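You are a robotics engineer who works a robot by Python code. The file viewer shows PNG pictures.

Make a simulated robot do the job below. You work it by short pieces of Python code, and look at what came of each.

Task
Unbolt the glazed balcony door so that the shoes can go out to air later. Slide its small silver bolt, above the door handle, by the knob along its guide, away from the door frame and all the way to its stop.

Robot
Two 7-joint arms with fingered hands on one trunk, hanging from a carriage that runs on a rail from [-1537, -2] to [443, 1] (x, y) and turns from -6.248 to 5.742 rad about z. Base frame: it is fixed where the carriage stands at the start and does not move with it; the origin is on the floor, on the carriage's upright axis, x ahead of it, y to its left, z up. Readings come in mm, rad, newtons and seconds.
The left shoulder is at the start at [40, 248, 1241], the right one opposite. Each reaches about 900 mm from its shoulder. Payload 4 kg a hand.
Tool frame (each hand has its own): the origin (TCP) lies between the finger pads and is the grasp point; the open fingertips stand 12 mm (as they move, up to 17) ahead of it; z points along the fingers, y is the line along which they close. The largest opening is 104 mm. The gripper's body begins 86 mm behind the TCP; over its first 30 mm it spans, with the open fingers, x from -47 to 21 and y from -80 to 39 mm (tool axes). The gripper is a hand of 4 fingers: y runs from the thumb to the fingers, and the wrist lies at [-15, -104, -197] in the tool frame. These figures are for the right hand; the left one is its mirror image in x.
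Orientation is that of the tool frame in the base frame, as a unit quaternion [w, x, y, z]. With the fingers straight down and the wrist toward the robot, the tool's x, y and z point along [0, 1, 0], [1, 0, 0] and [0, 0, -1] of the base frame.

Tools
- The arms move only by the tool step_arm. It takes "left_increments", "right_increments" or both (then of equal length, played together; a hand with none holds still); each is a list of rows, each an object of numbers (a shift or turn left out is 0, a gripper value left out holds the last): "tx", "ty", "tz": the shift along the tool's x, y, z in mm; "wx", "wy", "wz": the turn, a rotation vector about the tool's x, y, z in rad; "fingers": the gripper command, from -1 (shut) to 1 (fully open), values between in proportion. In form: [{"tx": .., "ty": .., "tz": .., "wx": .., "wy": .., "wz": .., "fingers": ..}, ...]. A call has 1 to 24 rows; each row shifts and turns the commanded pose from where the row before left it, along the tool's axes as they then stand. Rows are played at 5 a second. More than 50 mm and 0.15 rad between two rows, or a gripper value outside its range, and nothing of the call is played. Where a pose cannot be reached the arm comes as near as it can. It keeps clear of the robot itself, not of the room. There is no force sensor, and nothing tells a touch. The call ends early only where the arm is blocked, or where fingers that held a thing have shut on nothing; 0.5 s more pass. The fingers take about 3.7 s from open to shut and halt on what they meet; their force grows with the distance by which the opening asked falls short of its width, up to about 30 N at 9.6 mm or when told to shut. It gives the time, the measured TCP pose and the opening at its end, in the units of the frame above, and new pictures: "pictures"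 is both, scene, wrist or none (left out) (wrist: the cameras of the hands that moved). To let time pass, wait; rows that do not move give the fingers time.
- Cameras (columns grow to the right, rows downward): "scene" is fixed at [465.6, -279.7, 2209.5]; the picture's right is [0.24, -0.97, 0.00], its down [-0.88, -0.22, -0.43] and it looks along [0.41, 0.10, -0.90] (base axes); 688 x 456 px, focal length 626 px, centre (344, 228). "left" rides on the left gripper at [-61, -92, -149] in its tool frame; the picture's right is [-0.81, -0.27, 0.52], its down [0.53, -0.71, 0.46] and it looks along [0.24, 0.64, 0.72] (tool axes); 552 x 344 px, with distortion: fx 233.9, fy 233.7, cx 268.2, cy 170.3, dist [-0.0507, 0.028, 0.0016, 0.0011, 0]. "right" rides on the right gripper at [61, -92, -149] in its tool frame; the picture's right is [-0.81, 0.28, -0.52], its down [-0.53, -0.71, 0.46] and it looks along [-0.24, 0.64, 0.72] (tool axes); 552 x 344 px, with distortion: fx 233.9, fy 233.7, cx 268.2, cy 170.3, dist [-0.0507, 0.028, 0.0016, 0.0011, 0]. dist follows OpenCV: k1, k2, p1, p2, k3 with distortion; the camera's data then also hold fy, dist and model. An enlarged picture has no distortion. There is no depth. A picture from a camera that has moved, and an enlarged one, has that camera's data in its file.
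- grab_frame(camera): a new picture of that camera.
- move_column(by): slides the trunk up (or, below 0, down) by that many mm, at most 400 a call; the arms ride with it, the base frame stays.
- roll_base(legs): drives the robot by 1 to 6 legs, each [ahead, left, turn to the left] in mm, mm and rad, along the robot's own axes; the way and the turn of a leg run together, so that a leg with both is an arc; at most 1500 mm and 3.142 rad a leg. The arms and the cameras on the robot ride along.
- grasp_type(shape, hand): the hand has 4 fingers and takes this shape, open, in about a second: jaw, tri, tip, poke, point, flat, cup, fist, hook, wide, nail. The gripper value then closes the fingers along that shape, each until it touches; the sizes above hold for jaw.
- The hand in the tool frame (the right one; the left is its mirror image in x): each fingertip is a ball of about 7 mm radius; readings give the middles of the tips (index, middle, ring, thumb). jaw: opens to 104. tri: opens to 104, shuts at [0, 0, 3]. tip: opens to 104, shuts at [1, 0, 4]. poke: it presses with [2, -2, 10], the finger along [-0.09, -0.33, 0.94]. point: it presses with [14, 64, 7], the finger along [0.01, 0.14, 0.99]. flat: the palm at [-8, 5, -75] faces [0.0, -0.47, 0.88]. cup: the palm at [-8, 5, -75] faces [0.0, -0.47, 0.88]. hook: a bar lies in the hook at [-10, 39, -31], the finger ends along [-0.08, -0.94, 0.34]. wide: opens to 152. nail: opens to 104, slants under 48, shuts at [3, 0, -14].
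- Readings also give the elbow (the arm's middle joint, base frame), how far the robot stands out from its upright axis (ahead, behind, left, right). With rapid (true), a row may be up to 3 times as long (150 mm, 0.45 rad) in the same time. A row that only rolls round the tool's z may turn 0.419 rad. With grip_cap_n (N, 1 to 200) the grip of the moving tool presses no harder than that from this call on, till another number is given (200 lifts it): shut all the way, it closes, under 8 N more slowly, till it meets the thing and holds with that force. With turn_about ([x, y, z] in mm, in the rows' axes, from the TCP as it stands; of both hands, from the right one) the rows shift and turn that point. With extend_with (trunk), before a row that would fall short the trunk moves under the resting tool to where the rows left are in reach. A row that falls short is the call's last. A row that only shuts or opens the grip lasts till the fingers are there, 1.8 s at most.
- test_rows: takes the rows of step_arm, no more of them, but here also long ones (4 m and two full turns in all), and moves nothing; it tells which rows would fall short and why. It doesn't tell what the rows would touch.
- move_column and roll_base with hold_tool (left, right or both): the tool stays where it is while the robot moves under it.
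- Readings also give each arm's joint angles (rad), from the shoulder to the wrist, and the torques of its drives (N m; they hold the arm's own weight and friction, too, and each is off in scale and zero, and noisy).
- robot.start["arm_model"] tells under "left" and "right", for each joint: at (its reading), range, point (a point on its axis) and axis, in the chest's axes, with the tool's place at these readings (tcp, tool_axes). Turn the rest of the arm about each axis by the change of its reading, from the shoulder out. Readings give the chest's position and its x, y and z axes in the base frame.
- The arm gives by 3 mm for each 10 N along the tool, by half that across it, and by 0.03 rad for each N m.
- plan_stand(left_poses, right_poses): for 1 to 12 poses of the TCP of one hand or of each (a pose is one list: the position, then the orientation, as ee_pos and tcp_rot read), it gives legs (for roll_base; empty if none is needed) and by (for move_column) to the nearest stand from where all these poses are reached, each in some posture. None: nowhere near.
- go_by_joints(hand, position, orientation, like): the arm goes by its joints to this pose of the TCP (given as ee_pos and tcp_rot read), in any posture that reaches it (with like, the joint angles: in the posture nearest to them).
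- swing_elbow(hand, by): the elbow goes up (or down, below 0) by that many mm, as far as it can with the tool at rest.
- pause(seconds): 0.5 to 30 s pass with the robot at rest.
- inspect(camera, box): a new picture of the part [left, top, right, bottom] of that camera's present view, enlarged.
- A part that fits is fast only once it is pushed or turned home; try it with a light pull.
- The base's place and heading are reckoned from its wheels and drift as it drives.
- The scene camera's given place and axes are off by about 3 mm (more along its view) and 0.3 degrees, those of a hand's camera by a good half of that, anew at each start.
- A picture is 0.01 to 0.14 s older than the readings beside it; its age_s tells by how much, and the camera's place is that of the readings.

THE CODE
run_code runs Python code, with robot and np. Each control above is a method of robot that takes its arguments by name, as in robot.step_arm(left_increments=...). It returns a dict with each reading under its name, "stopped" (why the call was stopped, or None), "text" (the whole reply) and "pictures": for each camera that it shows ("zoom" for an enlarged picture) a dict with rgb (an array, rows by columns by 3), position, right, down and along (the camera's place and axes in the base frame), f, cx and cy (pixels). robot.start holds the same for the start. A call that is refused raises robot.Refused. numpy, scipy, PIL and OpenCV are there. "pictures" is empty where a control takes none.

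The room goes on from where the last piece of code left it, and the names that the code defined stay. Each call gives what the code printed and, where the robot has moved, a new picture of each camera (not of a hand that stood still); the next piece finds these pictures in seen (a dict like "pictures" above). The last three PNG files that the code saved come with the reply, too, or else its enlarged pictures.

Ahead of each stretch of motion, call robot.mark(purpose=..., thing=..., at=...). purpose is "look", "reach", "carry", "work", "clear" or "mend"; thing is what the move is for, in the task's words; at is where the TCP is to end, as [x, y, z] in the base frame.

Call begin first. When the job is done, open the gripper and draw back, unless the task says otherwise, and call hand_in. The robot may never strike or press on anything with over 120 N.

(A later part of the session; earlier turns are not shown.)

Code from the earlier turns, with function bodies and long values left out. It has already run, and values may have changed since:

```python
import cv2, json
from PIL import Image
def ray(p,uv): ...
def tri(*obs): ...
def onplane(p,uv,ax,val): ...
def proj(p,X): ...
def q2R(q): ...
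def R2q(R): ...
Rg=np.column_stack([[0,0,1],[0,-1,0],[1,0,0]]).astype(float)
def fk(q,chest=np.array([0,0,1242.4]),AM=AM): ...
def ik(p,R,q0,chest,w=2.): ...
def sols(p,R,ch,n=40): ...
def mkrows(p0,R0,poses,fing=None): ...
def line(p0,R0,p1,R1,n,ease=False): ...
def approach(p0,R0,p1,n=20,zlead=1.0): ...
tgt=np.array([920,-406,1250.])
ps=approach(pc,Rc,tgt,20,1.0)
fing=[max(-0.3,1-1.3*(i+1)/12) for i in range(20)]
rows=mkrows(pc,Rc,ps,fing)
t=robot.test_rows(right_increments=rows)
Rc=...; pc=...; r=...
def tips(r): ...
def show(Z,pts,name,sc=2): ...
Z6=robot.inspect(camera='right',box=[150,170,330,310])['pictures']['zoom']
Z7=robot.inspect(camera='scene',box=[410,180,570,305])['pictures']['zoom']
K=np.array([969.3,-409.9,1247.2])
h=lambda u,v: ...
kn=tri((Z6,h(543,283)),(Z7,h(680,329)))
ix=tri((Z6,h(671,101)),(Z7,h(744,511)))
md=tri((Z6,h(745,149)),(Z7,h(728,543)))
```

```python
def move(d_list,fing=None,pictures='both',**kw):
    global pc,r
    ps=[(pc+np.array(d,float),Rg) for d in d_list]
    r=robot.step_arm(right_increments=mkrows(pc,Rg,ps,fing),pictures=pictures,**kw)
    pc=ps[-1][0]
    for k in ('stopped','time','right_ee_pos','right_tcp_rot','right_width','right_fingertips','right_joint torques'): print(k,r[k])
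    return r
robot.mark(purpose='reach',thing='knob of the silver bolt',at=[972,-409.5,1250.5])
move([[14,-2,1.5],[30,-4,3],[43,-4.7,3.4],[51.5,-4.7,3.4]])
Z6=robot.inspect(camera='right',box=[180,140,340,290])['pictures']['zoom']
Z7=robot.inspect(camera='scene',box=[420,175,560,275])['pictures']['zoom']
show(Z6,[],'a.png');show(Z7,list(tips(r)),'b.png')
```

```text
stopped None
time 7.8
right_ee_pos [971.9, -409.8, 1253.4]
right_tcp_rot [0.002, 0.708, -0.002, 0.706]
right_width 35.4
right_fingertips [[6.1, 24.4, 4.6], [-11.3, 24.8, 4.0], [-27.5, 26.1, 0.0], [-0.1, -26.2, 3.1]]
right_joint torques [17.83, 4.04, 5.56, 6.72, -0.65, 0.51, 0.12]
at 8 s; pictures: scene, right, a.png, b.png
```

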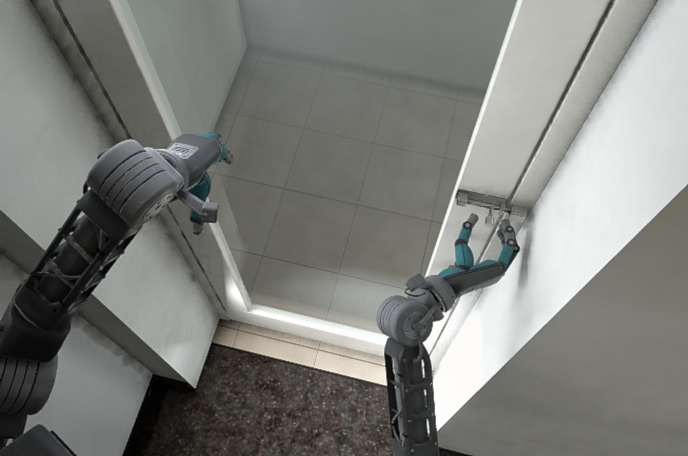

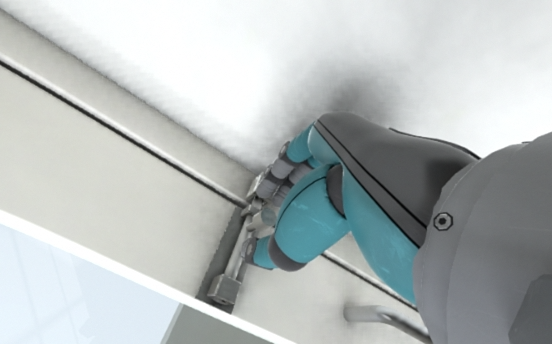

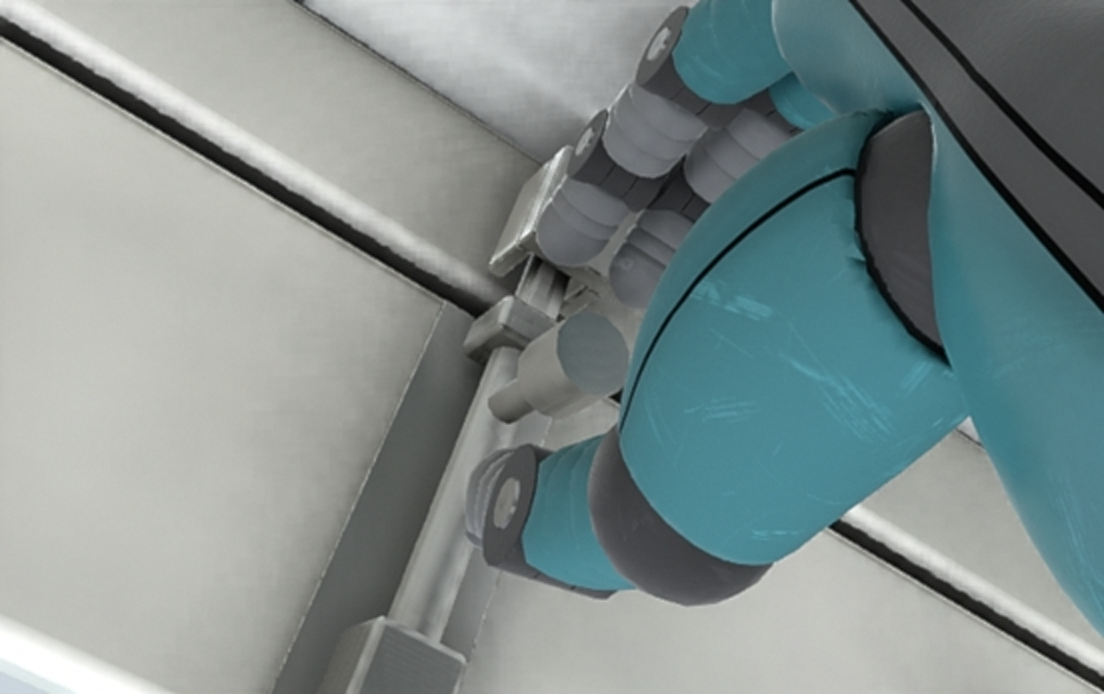

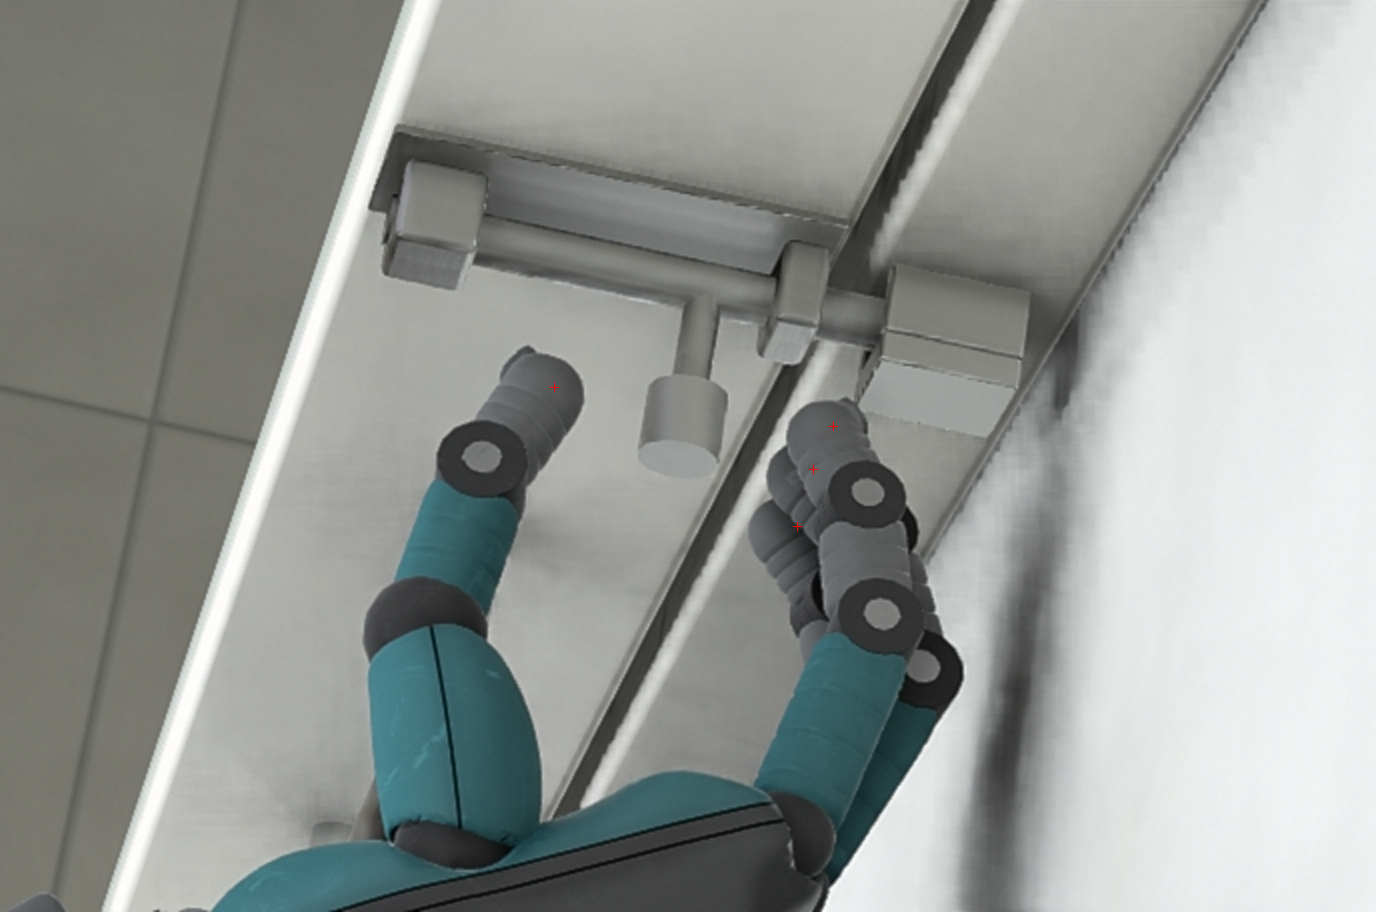

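```python
print('knob end',tri((Z6,h(593,354)),(Z7,h(679,458))),'index',tri((Z6,h(573,231)),(Z7,h(825,438))),'middle',tri((Z6,h(644,274)),(Z7,h(804,480))))
```

```text
knob end (array([ 968.1, -407.9, 1251.1]), [1.0, 1.0]) index (array([ 974.3, -432.2, 1259.8]), [1.1, 1.1]) middle (array([ 973.4, -432. , 1243.8]), [1.3, 1.3])
at 8 s; pictures: none, as the robot has not moved
```

```python
robot.mark(purpose='reach',thing='knob of the silver bolt',at=[972,-410,1253])
move([[0,0,0]],[-1],grip_cap_n=25)
def look():
    global Z6,Z7
    Z6=robot.inspect(camera='right',box=[180,140,340,290])['pictures']['zoom']
    Z7=robot.inspect(camera='scene',box=[420,175,560,275])['pictures']['zoom']
    show(Z6,[],'a.png');show(Z7,[],'b.png')
look()
```

```text
stopped None
time 9.7
right_ee_pos [970.9, -407.5, 1254.8]
right_tcp_rot [0.0, 0.706, 0.001, 0.708]
right_width 4.7
right_fingertips [[6.9, 1.0, 1.7], [-10.1, 12.8, 4.0], [-26.5, 3.5, -0.2], [1.5, -8.2, 2.0]]
right_joint torques [16.37, 5.07, 6.18, 3.98, -0.61, -0.47, 0.07]
at 10 s; pictures: scene, right, a.png, b.png
```

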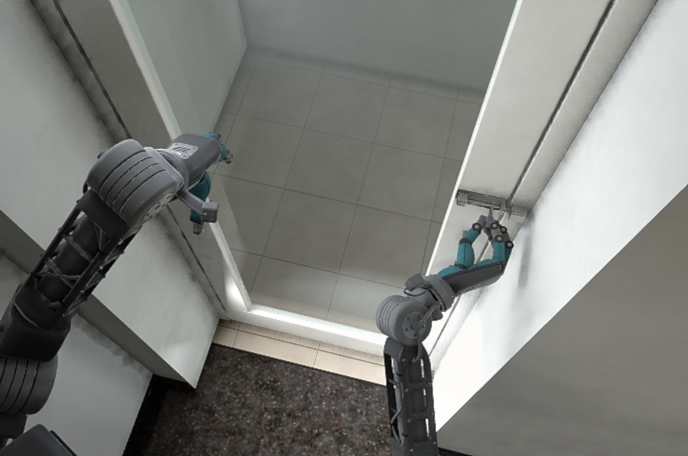

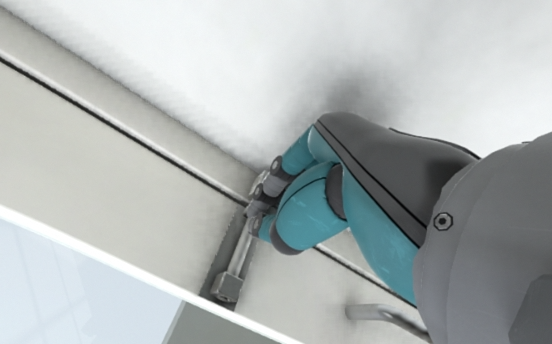

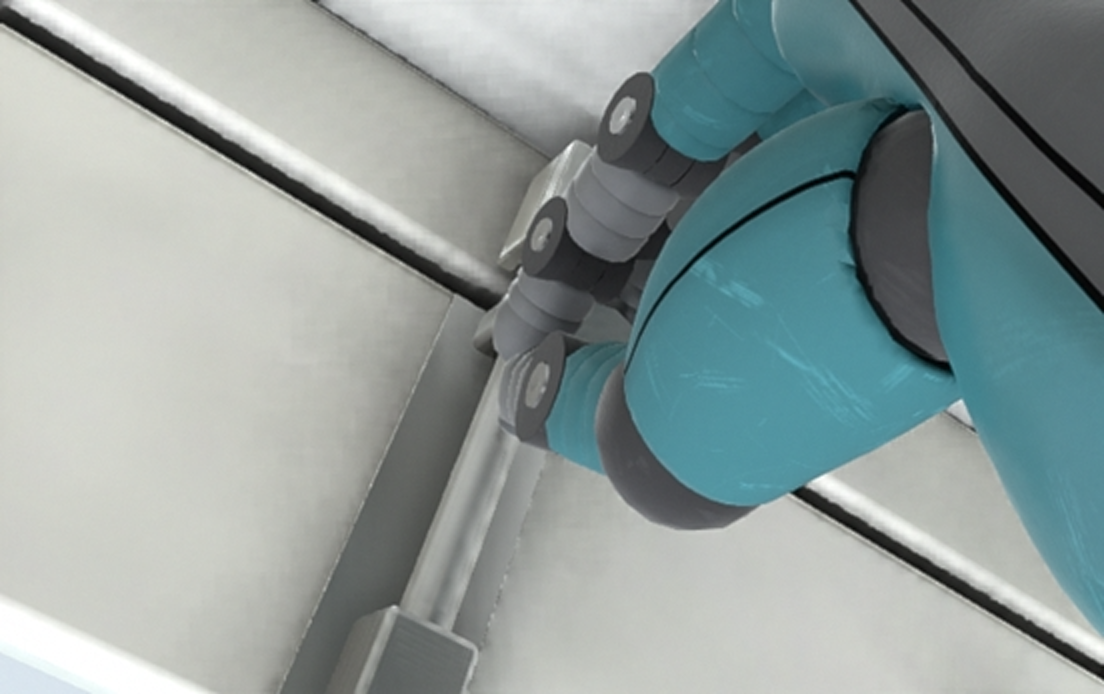

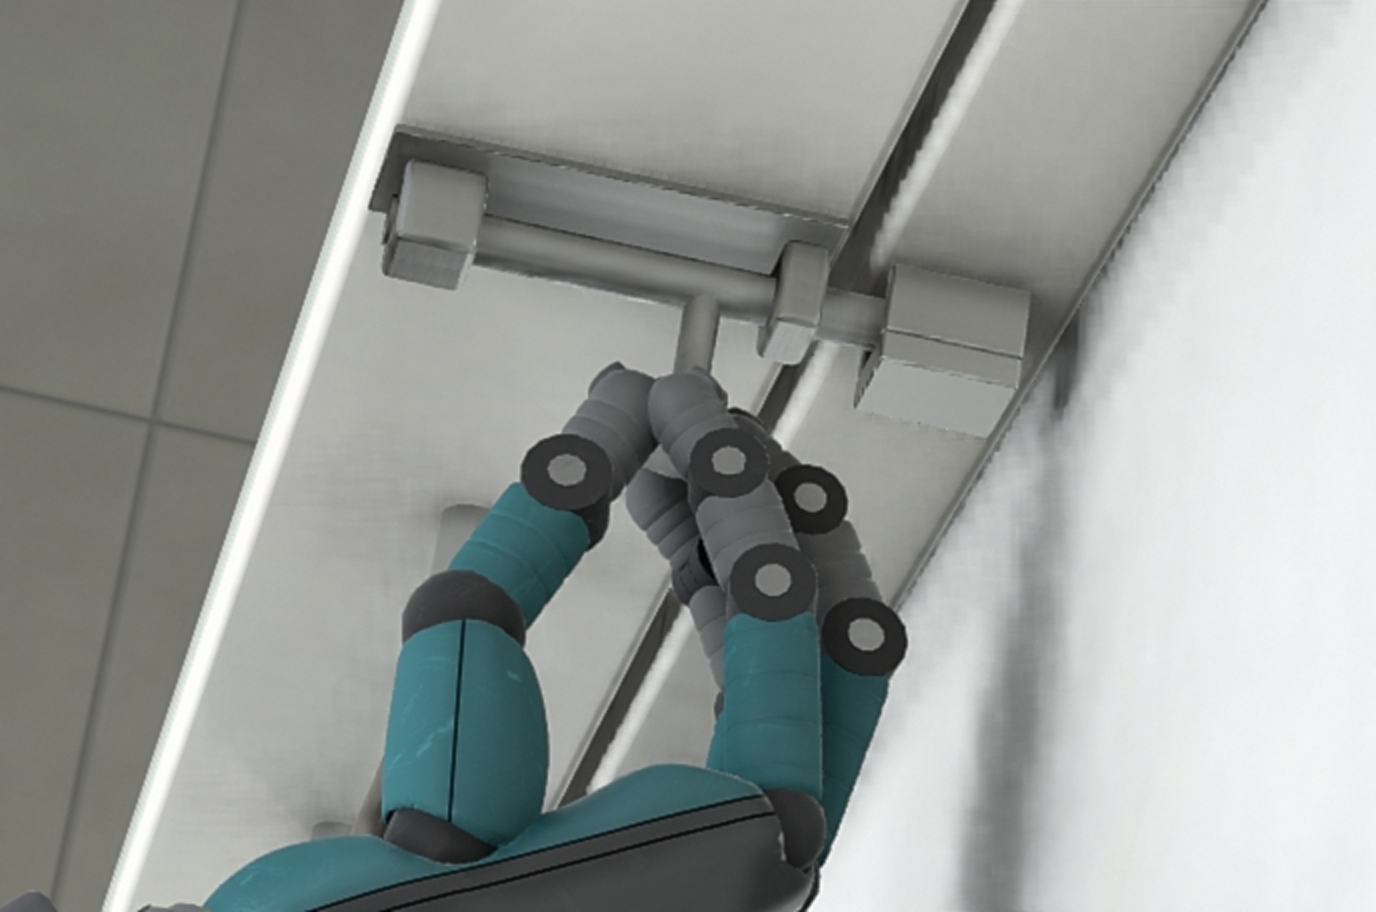

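```python
robot.mark(purpose='work',thing='knob of the silver bolt',at=[972,-380,1253])
move([[0,y,0] for y in (3,8,14,20,26,30)])
look()
```

```text
stopped None
time 11.3
right_ee_pos [971.4, -382.8, 1256.4]
right_tcp_rot [0.002, 0.706, 0.0, 0.709]
right_width 2.9
right_fingertips [[4.6, 1.2, 2.3], [-9.9, 15.8, 5.2], [-27.3, 2.9, 0.0], [-0.8, -6.6, 2.6]]
right_joint torques [14.75, 1.13, 3.07, 4.71, 0.15, 0.3, -0.05]
at 11 s; pictures: scene, right, a.png, b.png
```

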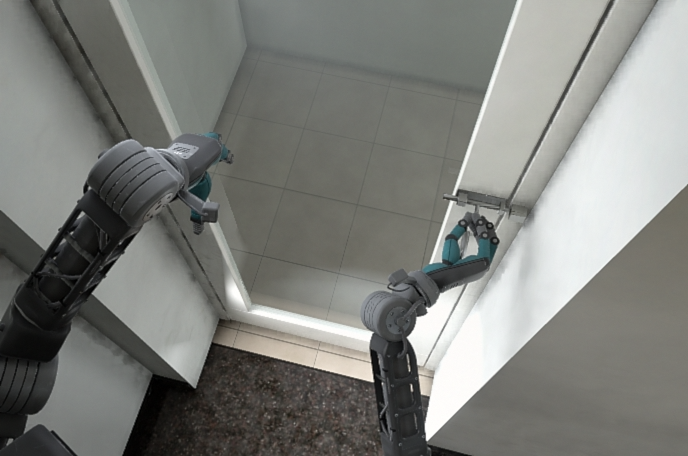

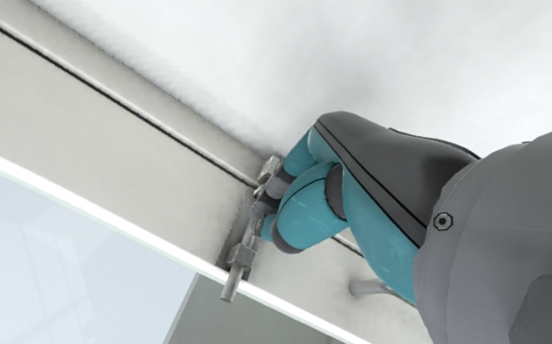

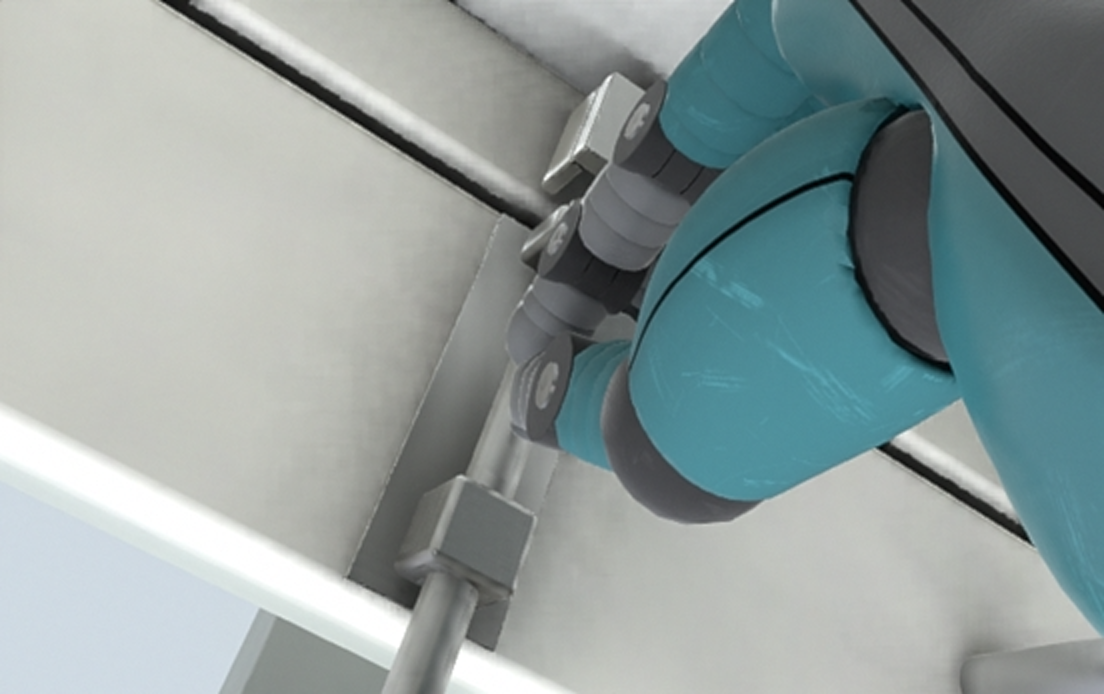

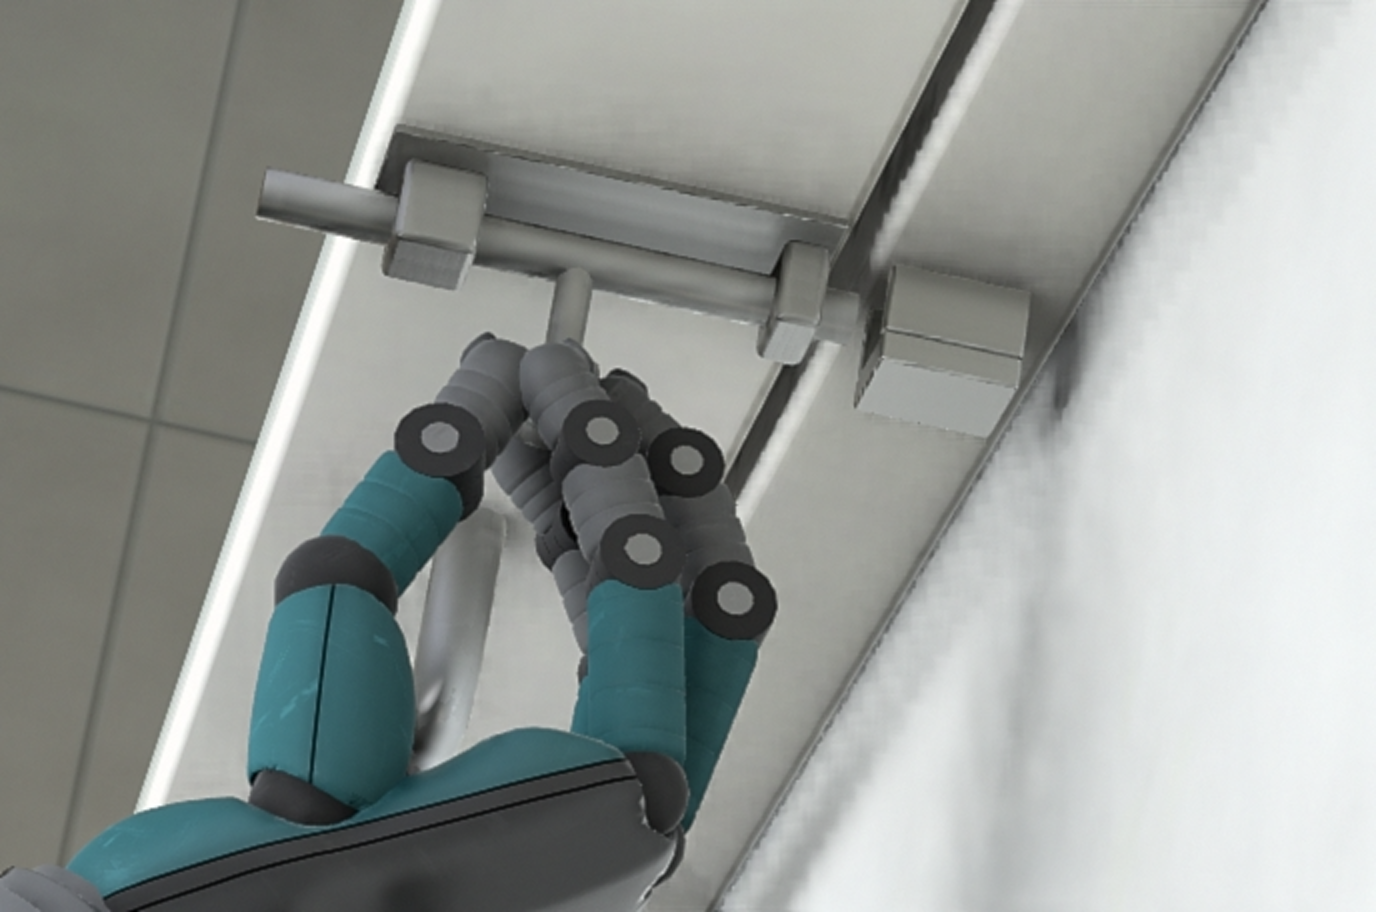

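```python
from scipy.ndimage import map_coordinates
def rodend(Z):
    c=onplane(Z,h(300,201),2,1252.)
    ys=np.arange(-340,-295,0.1)
    g=Z['rgb'].astype(float).mean(2);pr=0
    for dx in (0.5,1.5,2.5):
        uv=np.array([proj(Z,[c[0]+dx,y,1252.]) for y in ys]);pr=pr+map_coordinates(g,[uv[:,1],uv[:,0]],order=1)
    d=pr[:-8]-pr[8:];m=ys[4:-4]>-332
    return round(ys[4:-4][m][np.argmax(d[m])],1)
print('rod end',rodend(Z7),'stem',onplane(Z7,h(702,300),2,1252),onplane(Z7,h(575,272),2,1252))
robot.mark(purpose='work',thing='knob of the silver bolt',at=[972,-371,1253])
move([[0,y,0] for y in (3,6,9)])
look();print('rod end',rodend(Z7))
```

```text
rod end -323.7 stem [1000.8 -407.9 1252. ] [1000.9 -383.8 1252. ]
stopped None
time 12.2
right_ee_pos [972.3, -373.2, 1256.3]
right_tcp_rot [0.002, 0.705, 0.0, 0.709]
right_width 3.2
right_fingertips [[4.6, 1.2, 2.3], [-8.7, 14.9, 6.0], [-27.3, 2.9, 0.0], [-0.8, -6.6, 2.6]]
right_joint torques [14.73, 0.66, 2.16, 3.77, 0.44, 0.36, -0.07]
rod end -314.0
at 12 s; pictures: scene, right, a.png, b.png
```

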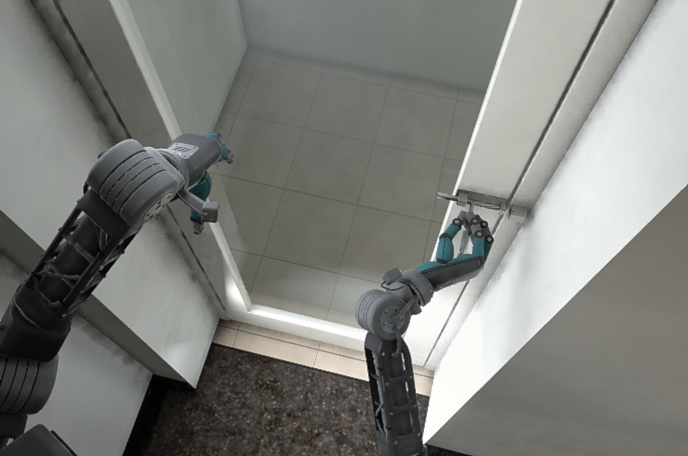

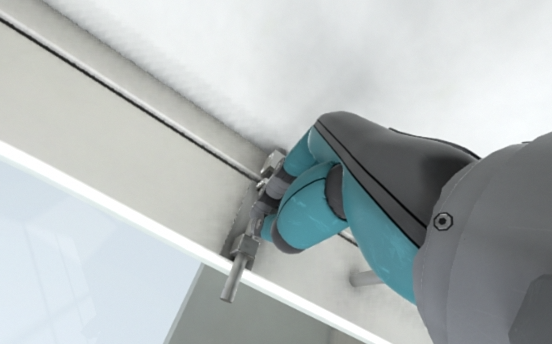

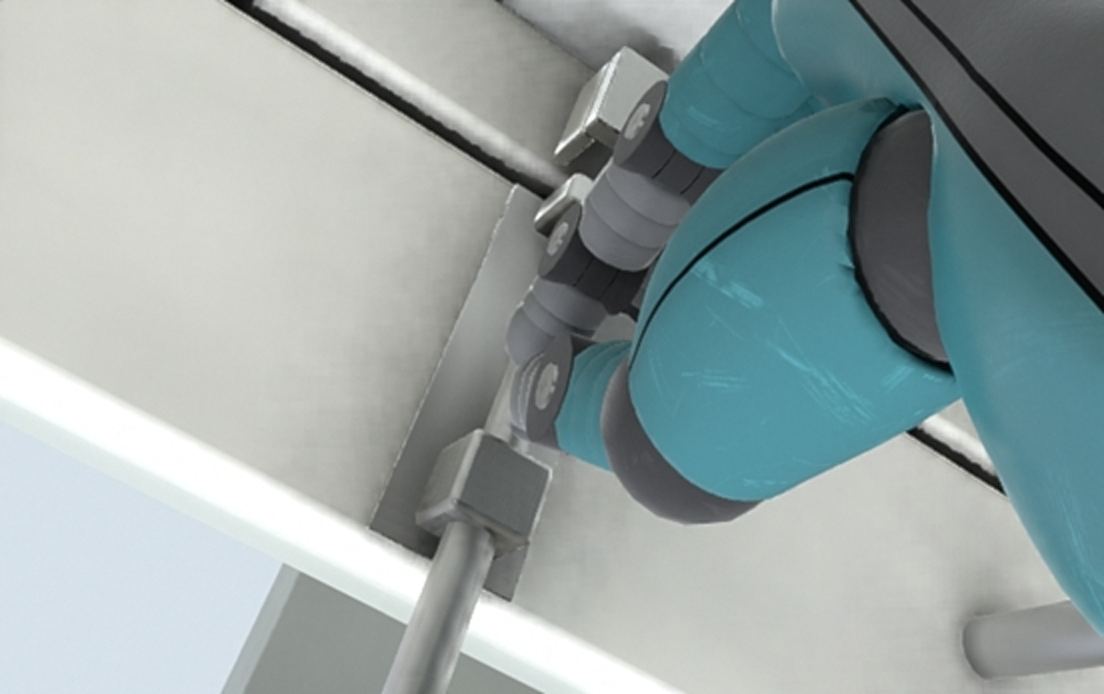

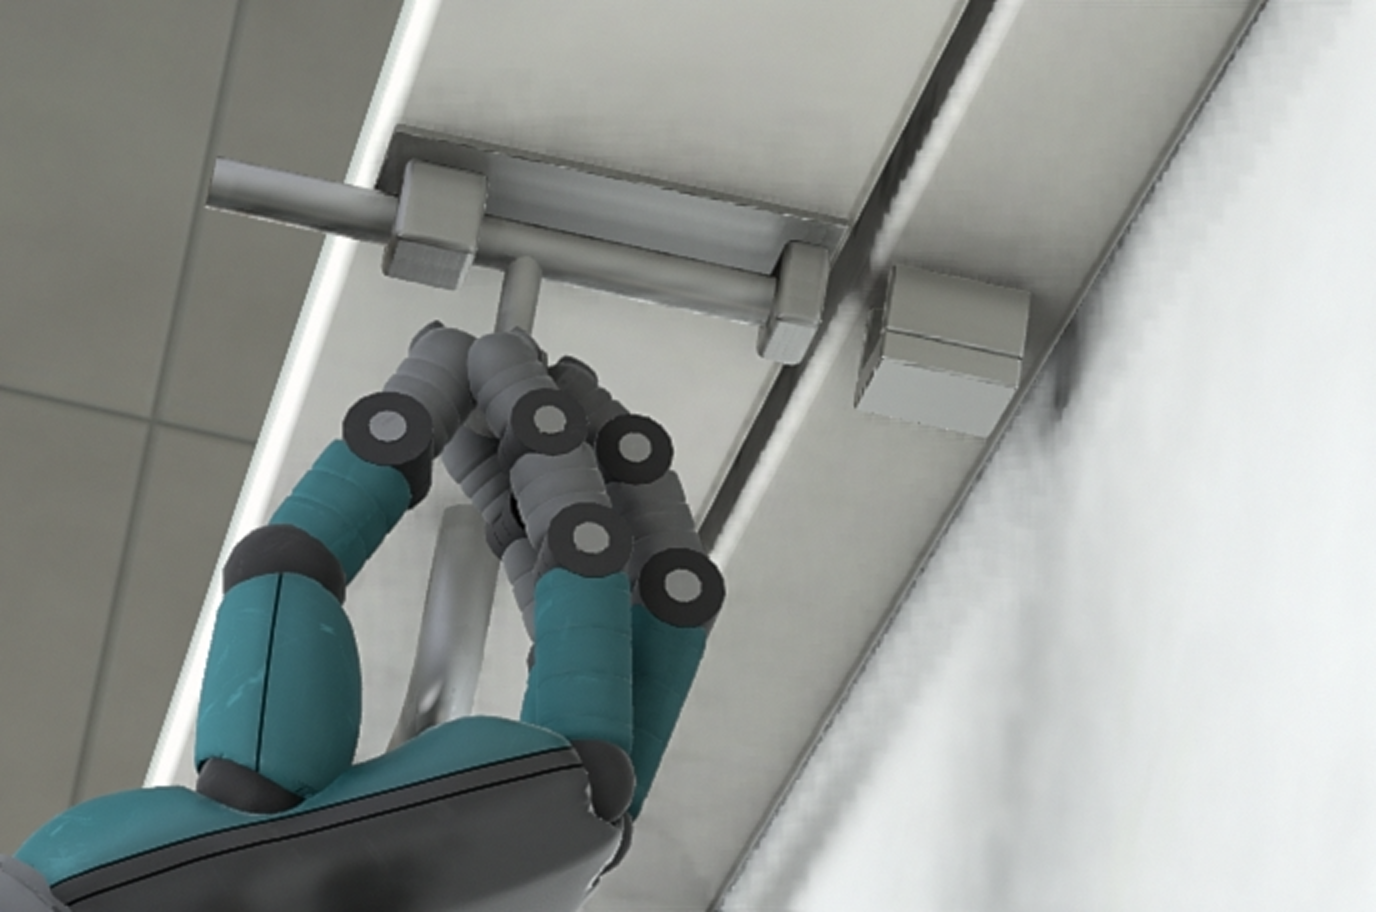

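```python
robot.mark(purpose='work',thing='knob of the silver bolt',at=[972,-365,1253])
move([[0,y,0] for y in (2.5,5,7)])
look();print('rod end',rodend(Z7))
```

```text
stopped None
time 13.1
right_ee_pos [970.0, -372.1, 1257.6]
right_tcp_rot [0.005, 0.706, -0.002, 0.708]
right_width 2.5
right_fingertips [[5.1, 1.3, 2.4], [-8.2, 15.4, 5.5], [-27.3, 2.9, 0.0], [-1.2, -5.5, 1.6]]
right_joint torques [15.02, -3.29, -0.67, 7.31, 0.99, 1.57, -0.13]
rod end -314.0
at 13 s; pictures: scene, a.png, b.png
```

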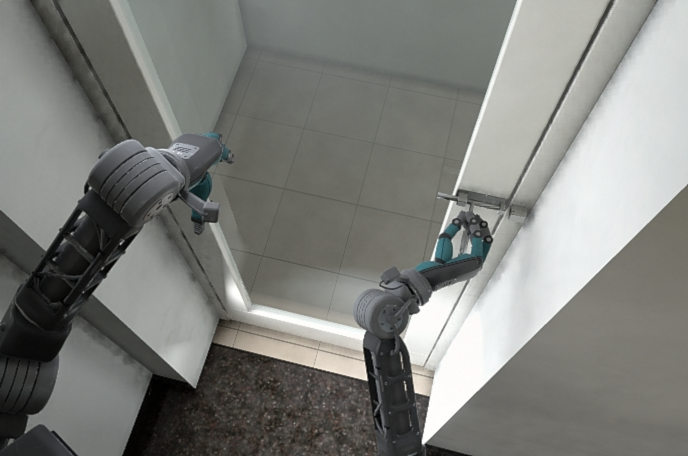

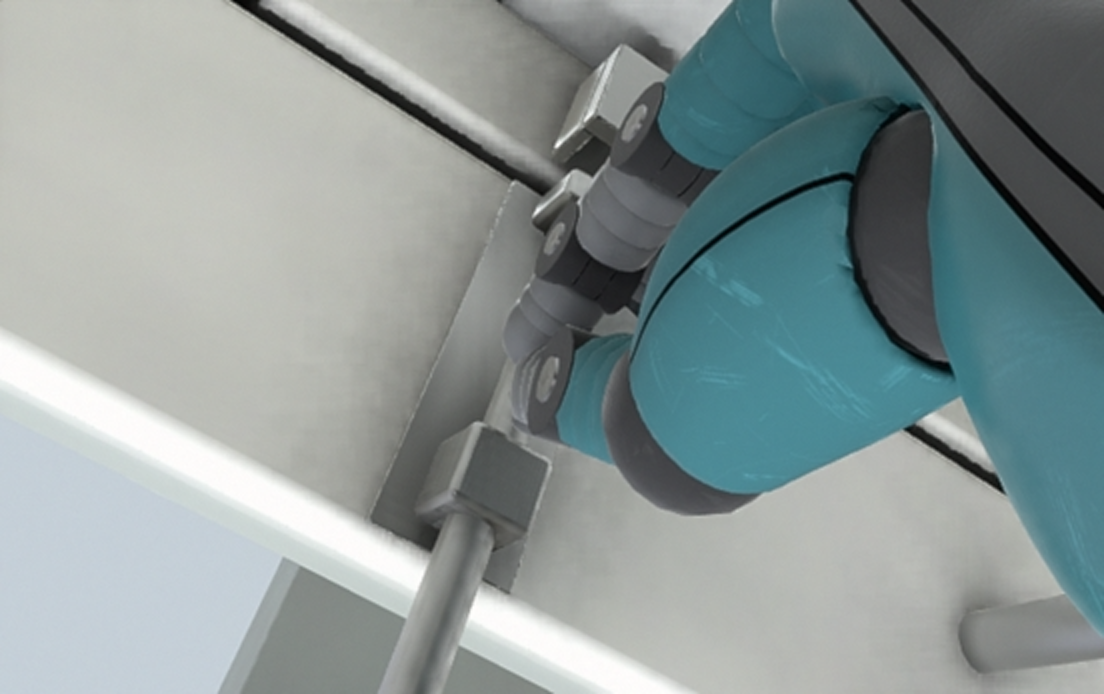

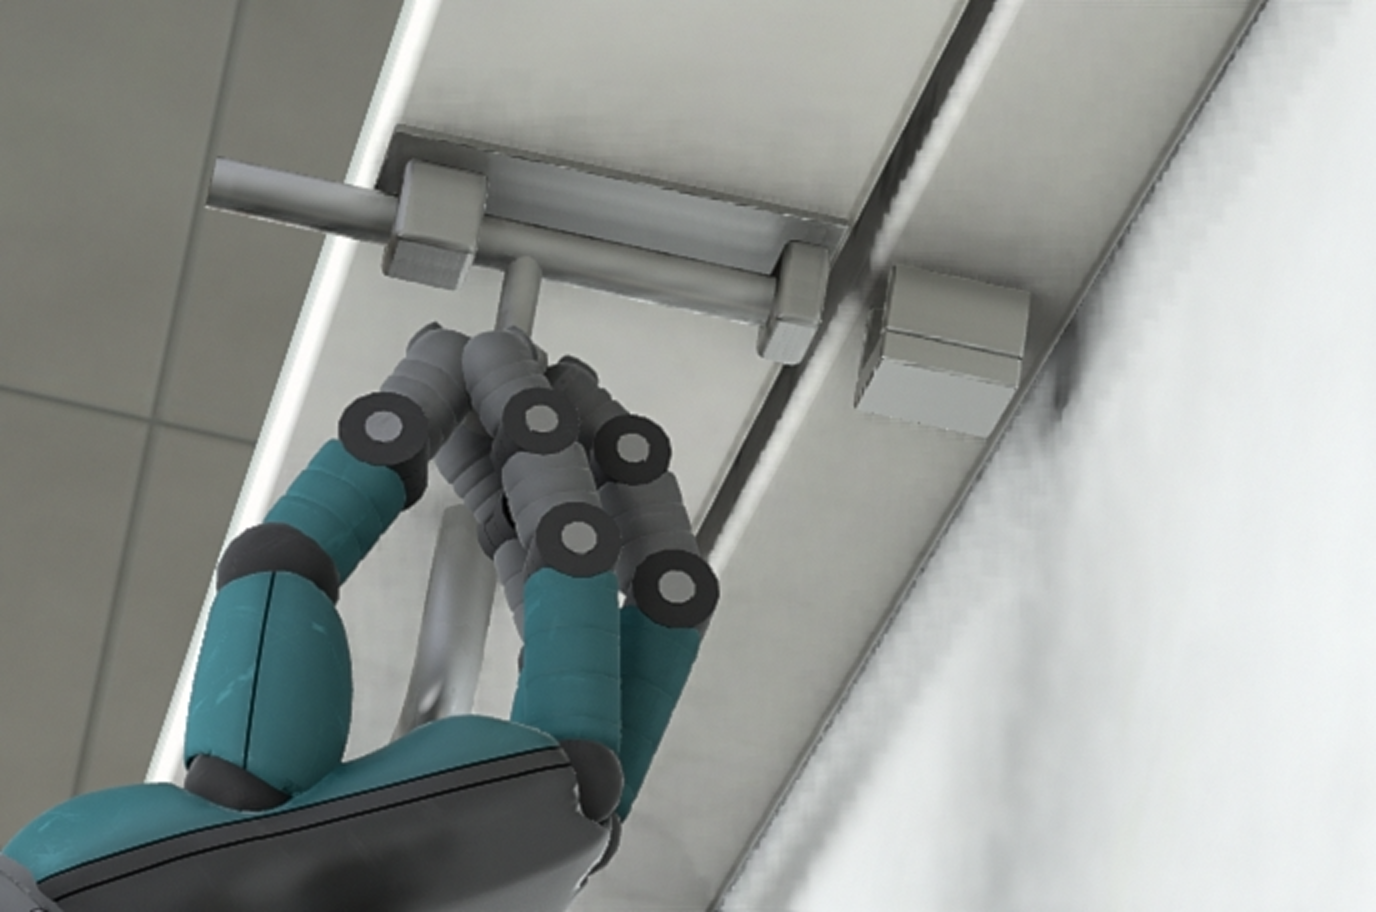

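```python
q=np.array(r['right_joint angles']);p,R,pts,axs=fk(q,np.array(r['chest position']))
J=np.array([np.cross(axs[i],p-pts[i])/1000 for i in range(7)])
T=np.array([[17.83,4.04,5.56,6.72,-0.65,0.51,0.12],[16.37,5.07,6.18,3.98,-0.61,-0.47,0.07],[14.75,1.13,3.07,4.71,0.15,0.3,-0.05],[14.73,0.66,2.16,3.77,0.44,0.36,-0.07],r['right_joint torques']])
W=1/np.array([1.5,1,0.8,0.8,0.2,0.2,0.1])
print(J.round(2))
for t in T[1:]:
    F=np.linalg.lstsq(J*W[:,None],(t-T[0])*W,rcond=None)[0];print(F.round(1),(t-T[0]-J@F).round(2))
Z8=robot.inspect(camera='scene',box=[432,178,532,232])['pictures']['zoom'];show(Z8,[],'a.png')
Z9=robot.inspect(camera='left',box=[470,0,552,60])['pictures']['zoom'];show(Z9,[],'b.png')
Z10=robot.inspect(camera='right',box=[210,200,290,280])['pictures']['zoom'];show(Z10,[],'c.png')
```

```text
[[-0.02  0.    0.73]
 [-0.09 -0.54  0.08]
 [-0.08 -0.45  0.21]
 [-0.16  0.27  0.4 ]
 [ 0.06  0.1  -0.15]
 [ 0.08  0.16  0.13]
 [-0.01 -0.01  0.04]]
[ 0.5 -3.6 -3. ] [ 0.72 -0.65 -0.31 -0.49 -0.08 -0.04  0.02]
[ 0.3  2.5 -4.7] [ 0.33 -1.13 -0.33 -0.76 -0.16 -0.03  0.03]
[ 2.6  2.8 -5.6] [ 1.03 -1.18 -0.75 -1.03 -0.17 -0.06  0.06]
[-1.  11.2 -4.8] [ 0.68 -0.96 -0.28 -0.63 -0.09 -0.04  0.04]
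at 13 s; pictures: a.png, b.png, c.png
```

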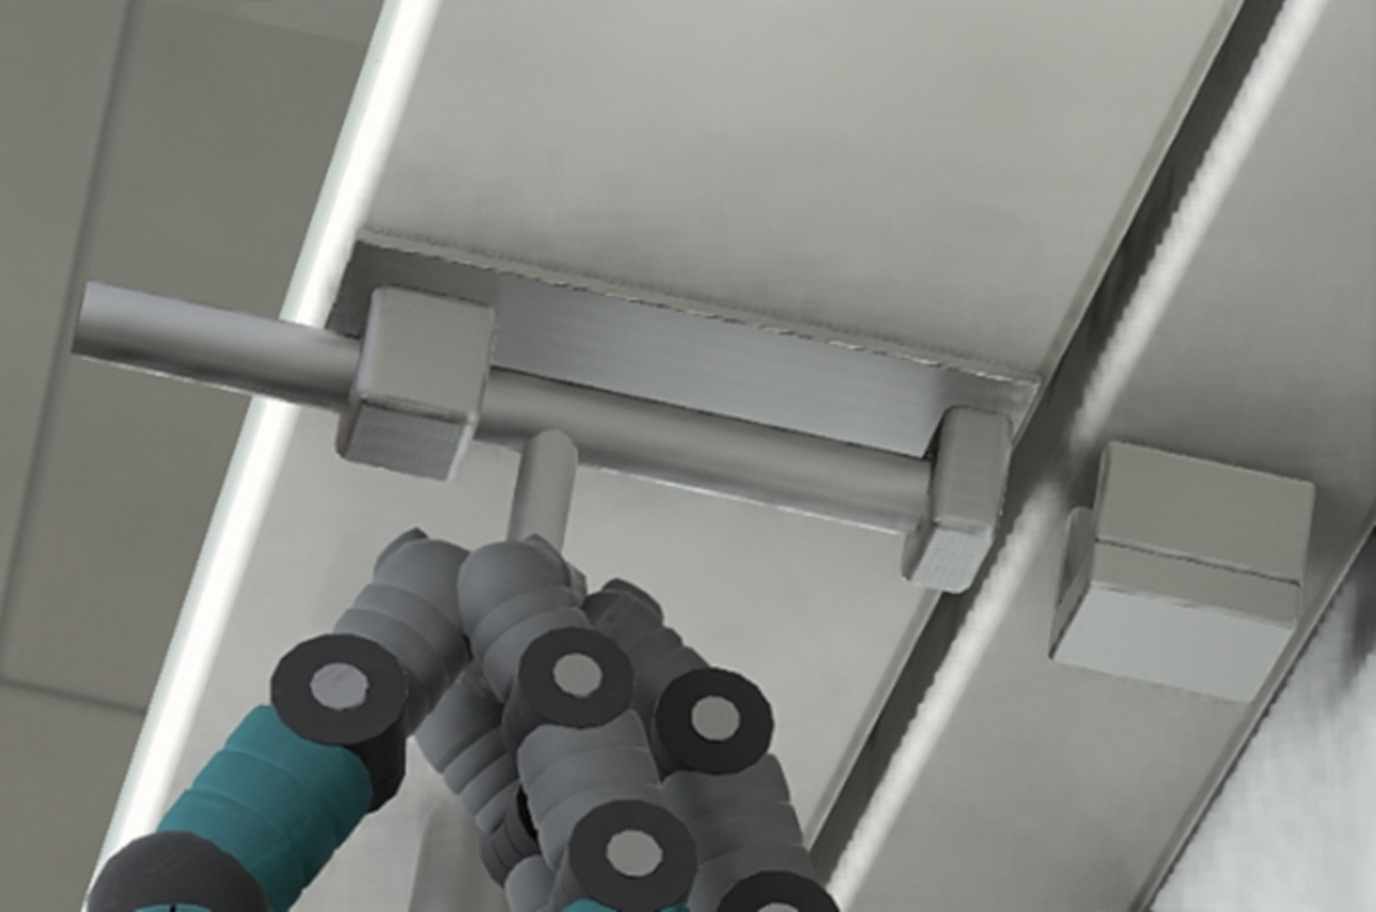

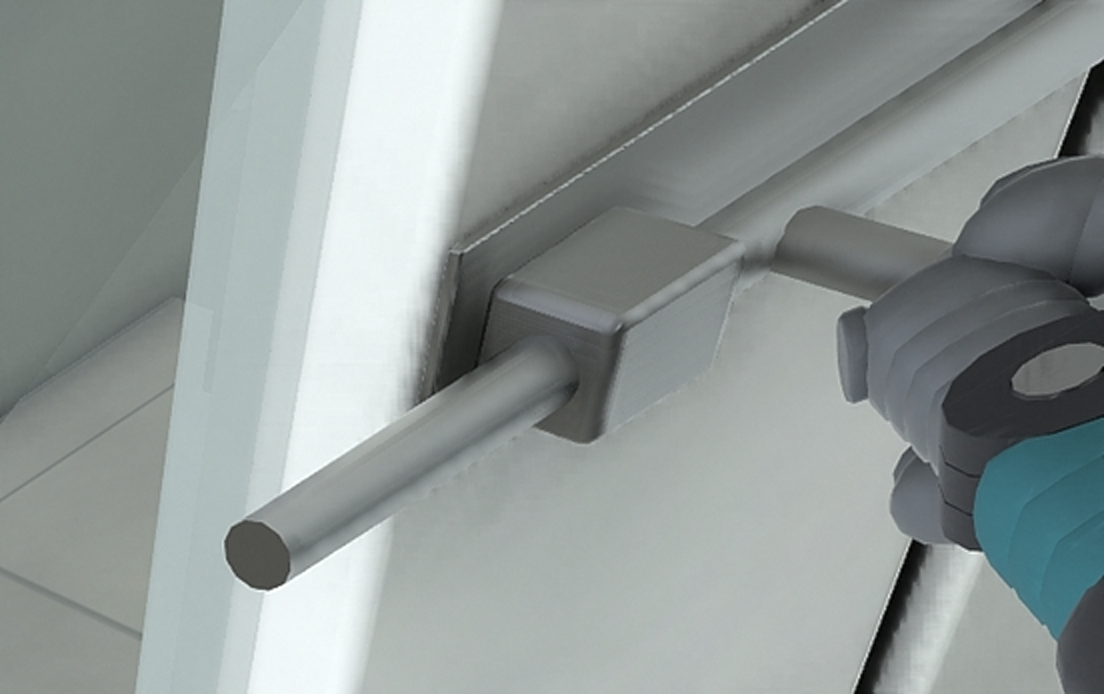

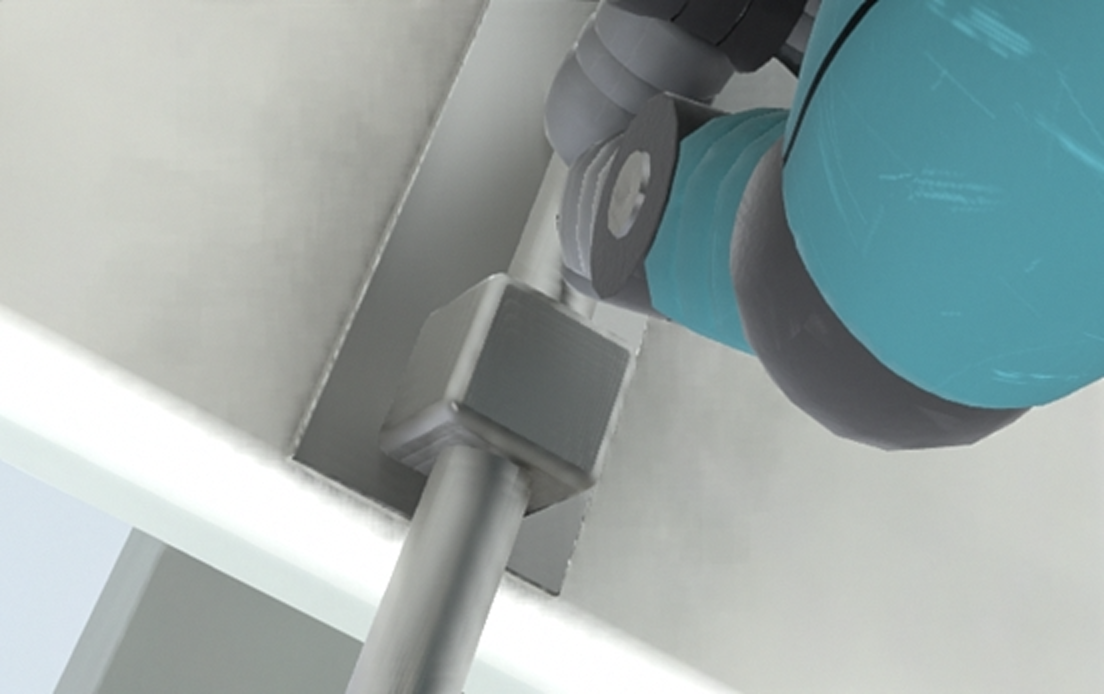

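```python
robot.mark(purpose='work',thing='knob of the silver bolt',at=[971,-370,1256])
move([[0,y,0] for y in (2,4)],pictures='none')
look();print('rod end',rodend(Z7))
print(np.linalg.lstsq(J*W[:,None],(np.array(r['right_joint torques'])-T[0])*W,rcond=None)[0].round(1),pc)
```

```text
stopped None
time 14.0
right_ee_pos [971.7, -367.7, 1257.0]
right_tcp_rot [0.007, 0.706, -0.001, 0.708]
right_width 1.4
right_fingertips [[5.4, 2.6, 2.1], [-13.7, 18.6, 5.9], [-27.3, 2.9, 0.0], [-0.9, -2.6, 1.2]]
right_joint torques [14.97, -3.4, -0.24, 7.06, 0.99, 1.61, -0.04]
rod end -314.0
[ 0.2 10.6 -4.4] [ 971.5 -360.7 1253.4]
at 14 s; pictures: scene, right, a.png, b.png
```

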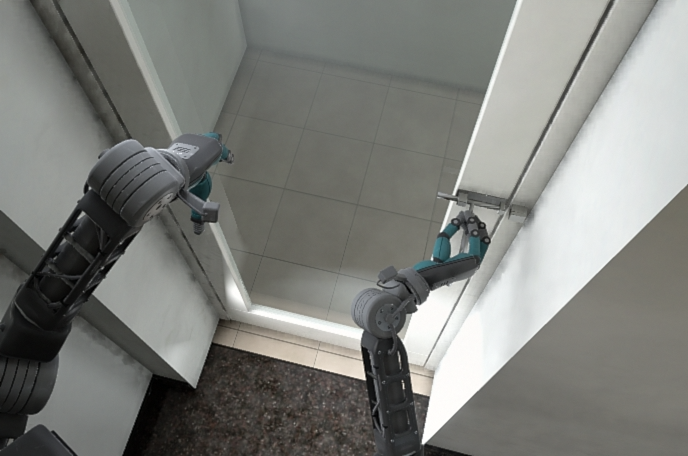

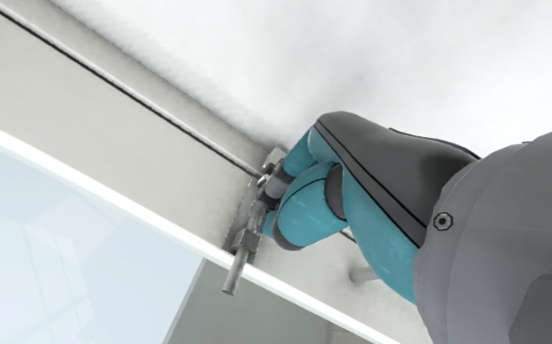

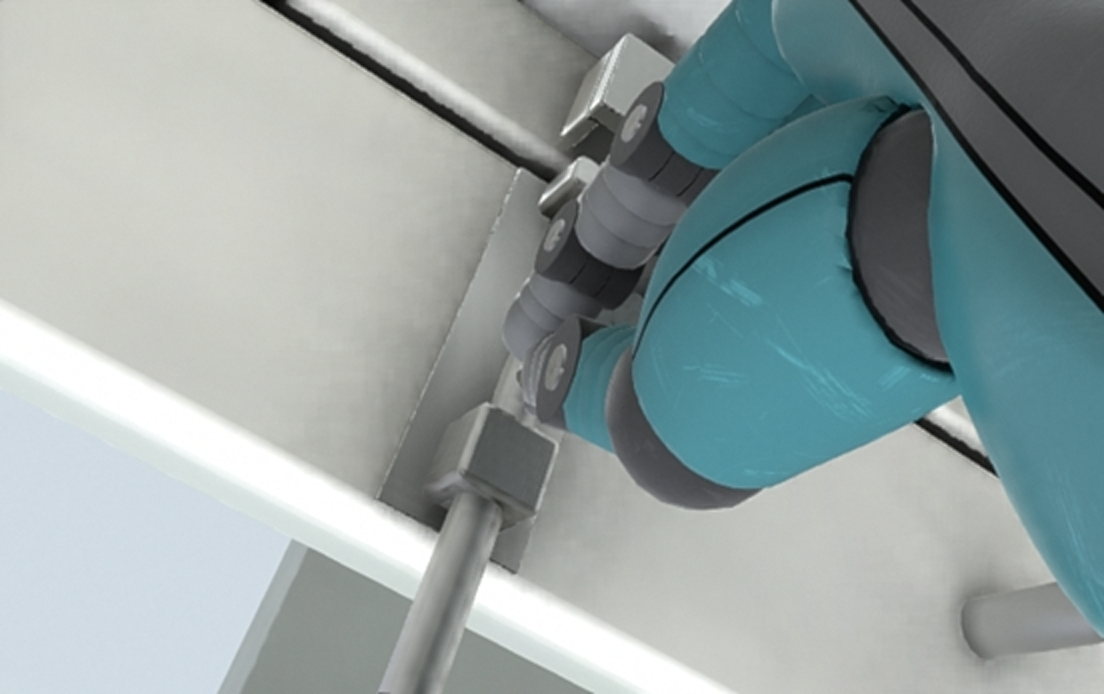

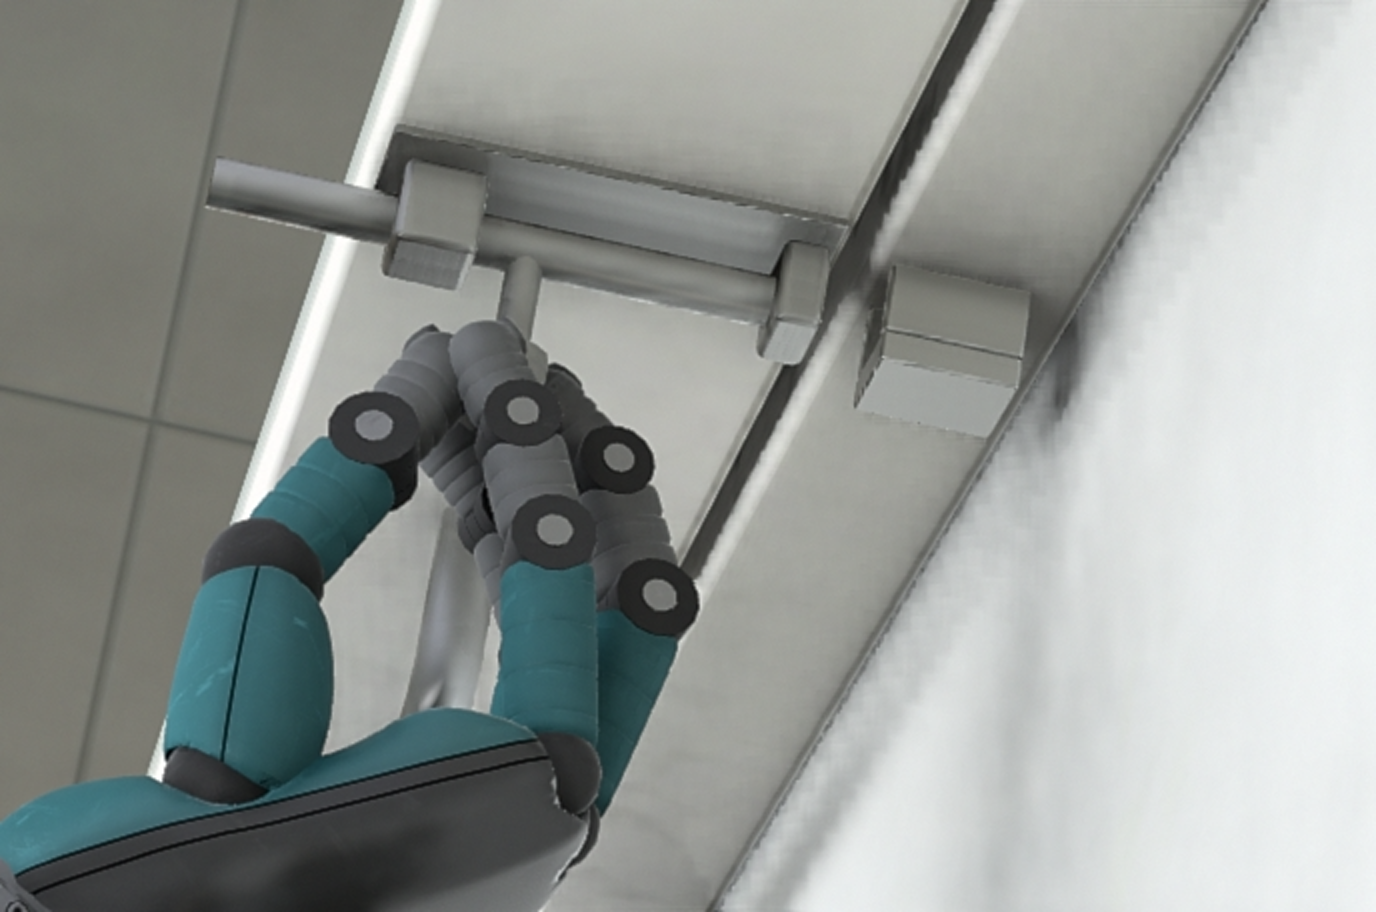

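```python
robot.mark(purpose='clear',thing='knob of the silver bolt',at=[971.5,-368,1259.5])
move([[0,-1,3],[0,-2,5.5],[0,-3,6],[0,-4,6],[0,-5,6],[0,-6,6],[0,-7,6],[0,-8,6]],[None,-0.85,-0.7,-0.55,-0.4,-0.25,-0.1,-0.1],pictures='none')
look();print('rod end',rodend(Z7))
```

```text
stopped None
time 16.9
right_ee_pos [971.8, -369.2, 1258.0]
right_tcp_rot [0.0, 0.707, 0.001, 0.707]
right_width 45.3
right_fingertips [[5.8, 29.8, 4.5], [-10.5, 30.6, 3.7], [-26.6, 30.5, -0.2], [0.0, -31.8, 3.1]]
right_joint torques [18.64, 3.68, 5.16, 6.48, -0.57, 0.64, 0.07]
rod end -314.0
at 17 s; pictures: scene, right, a.png, b.png
```

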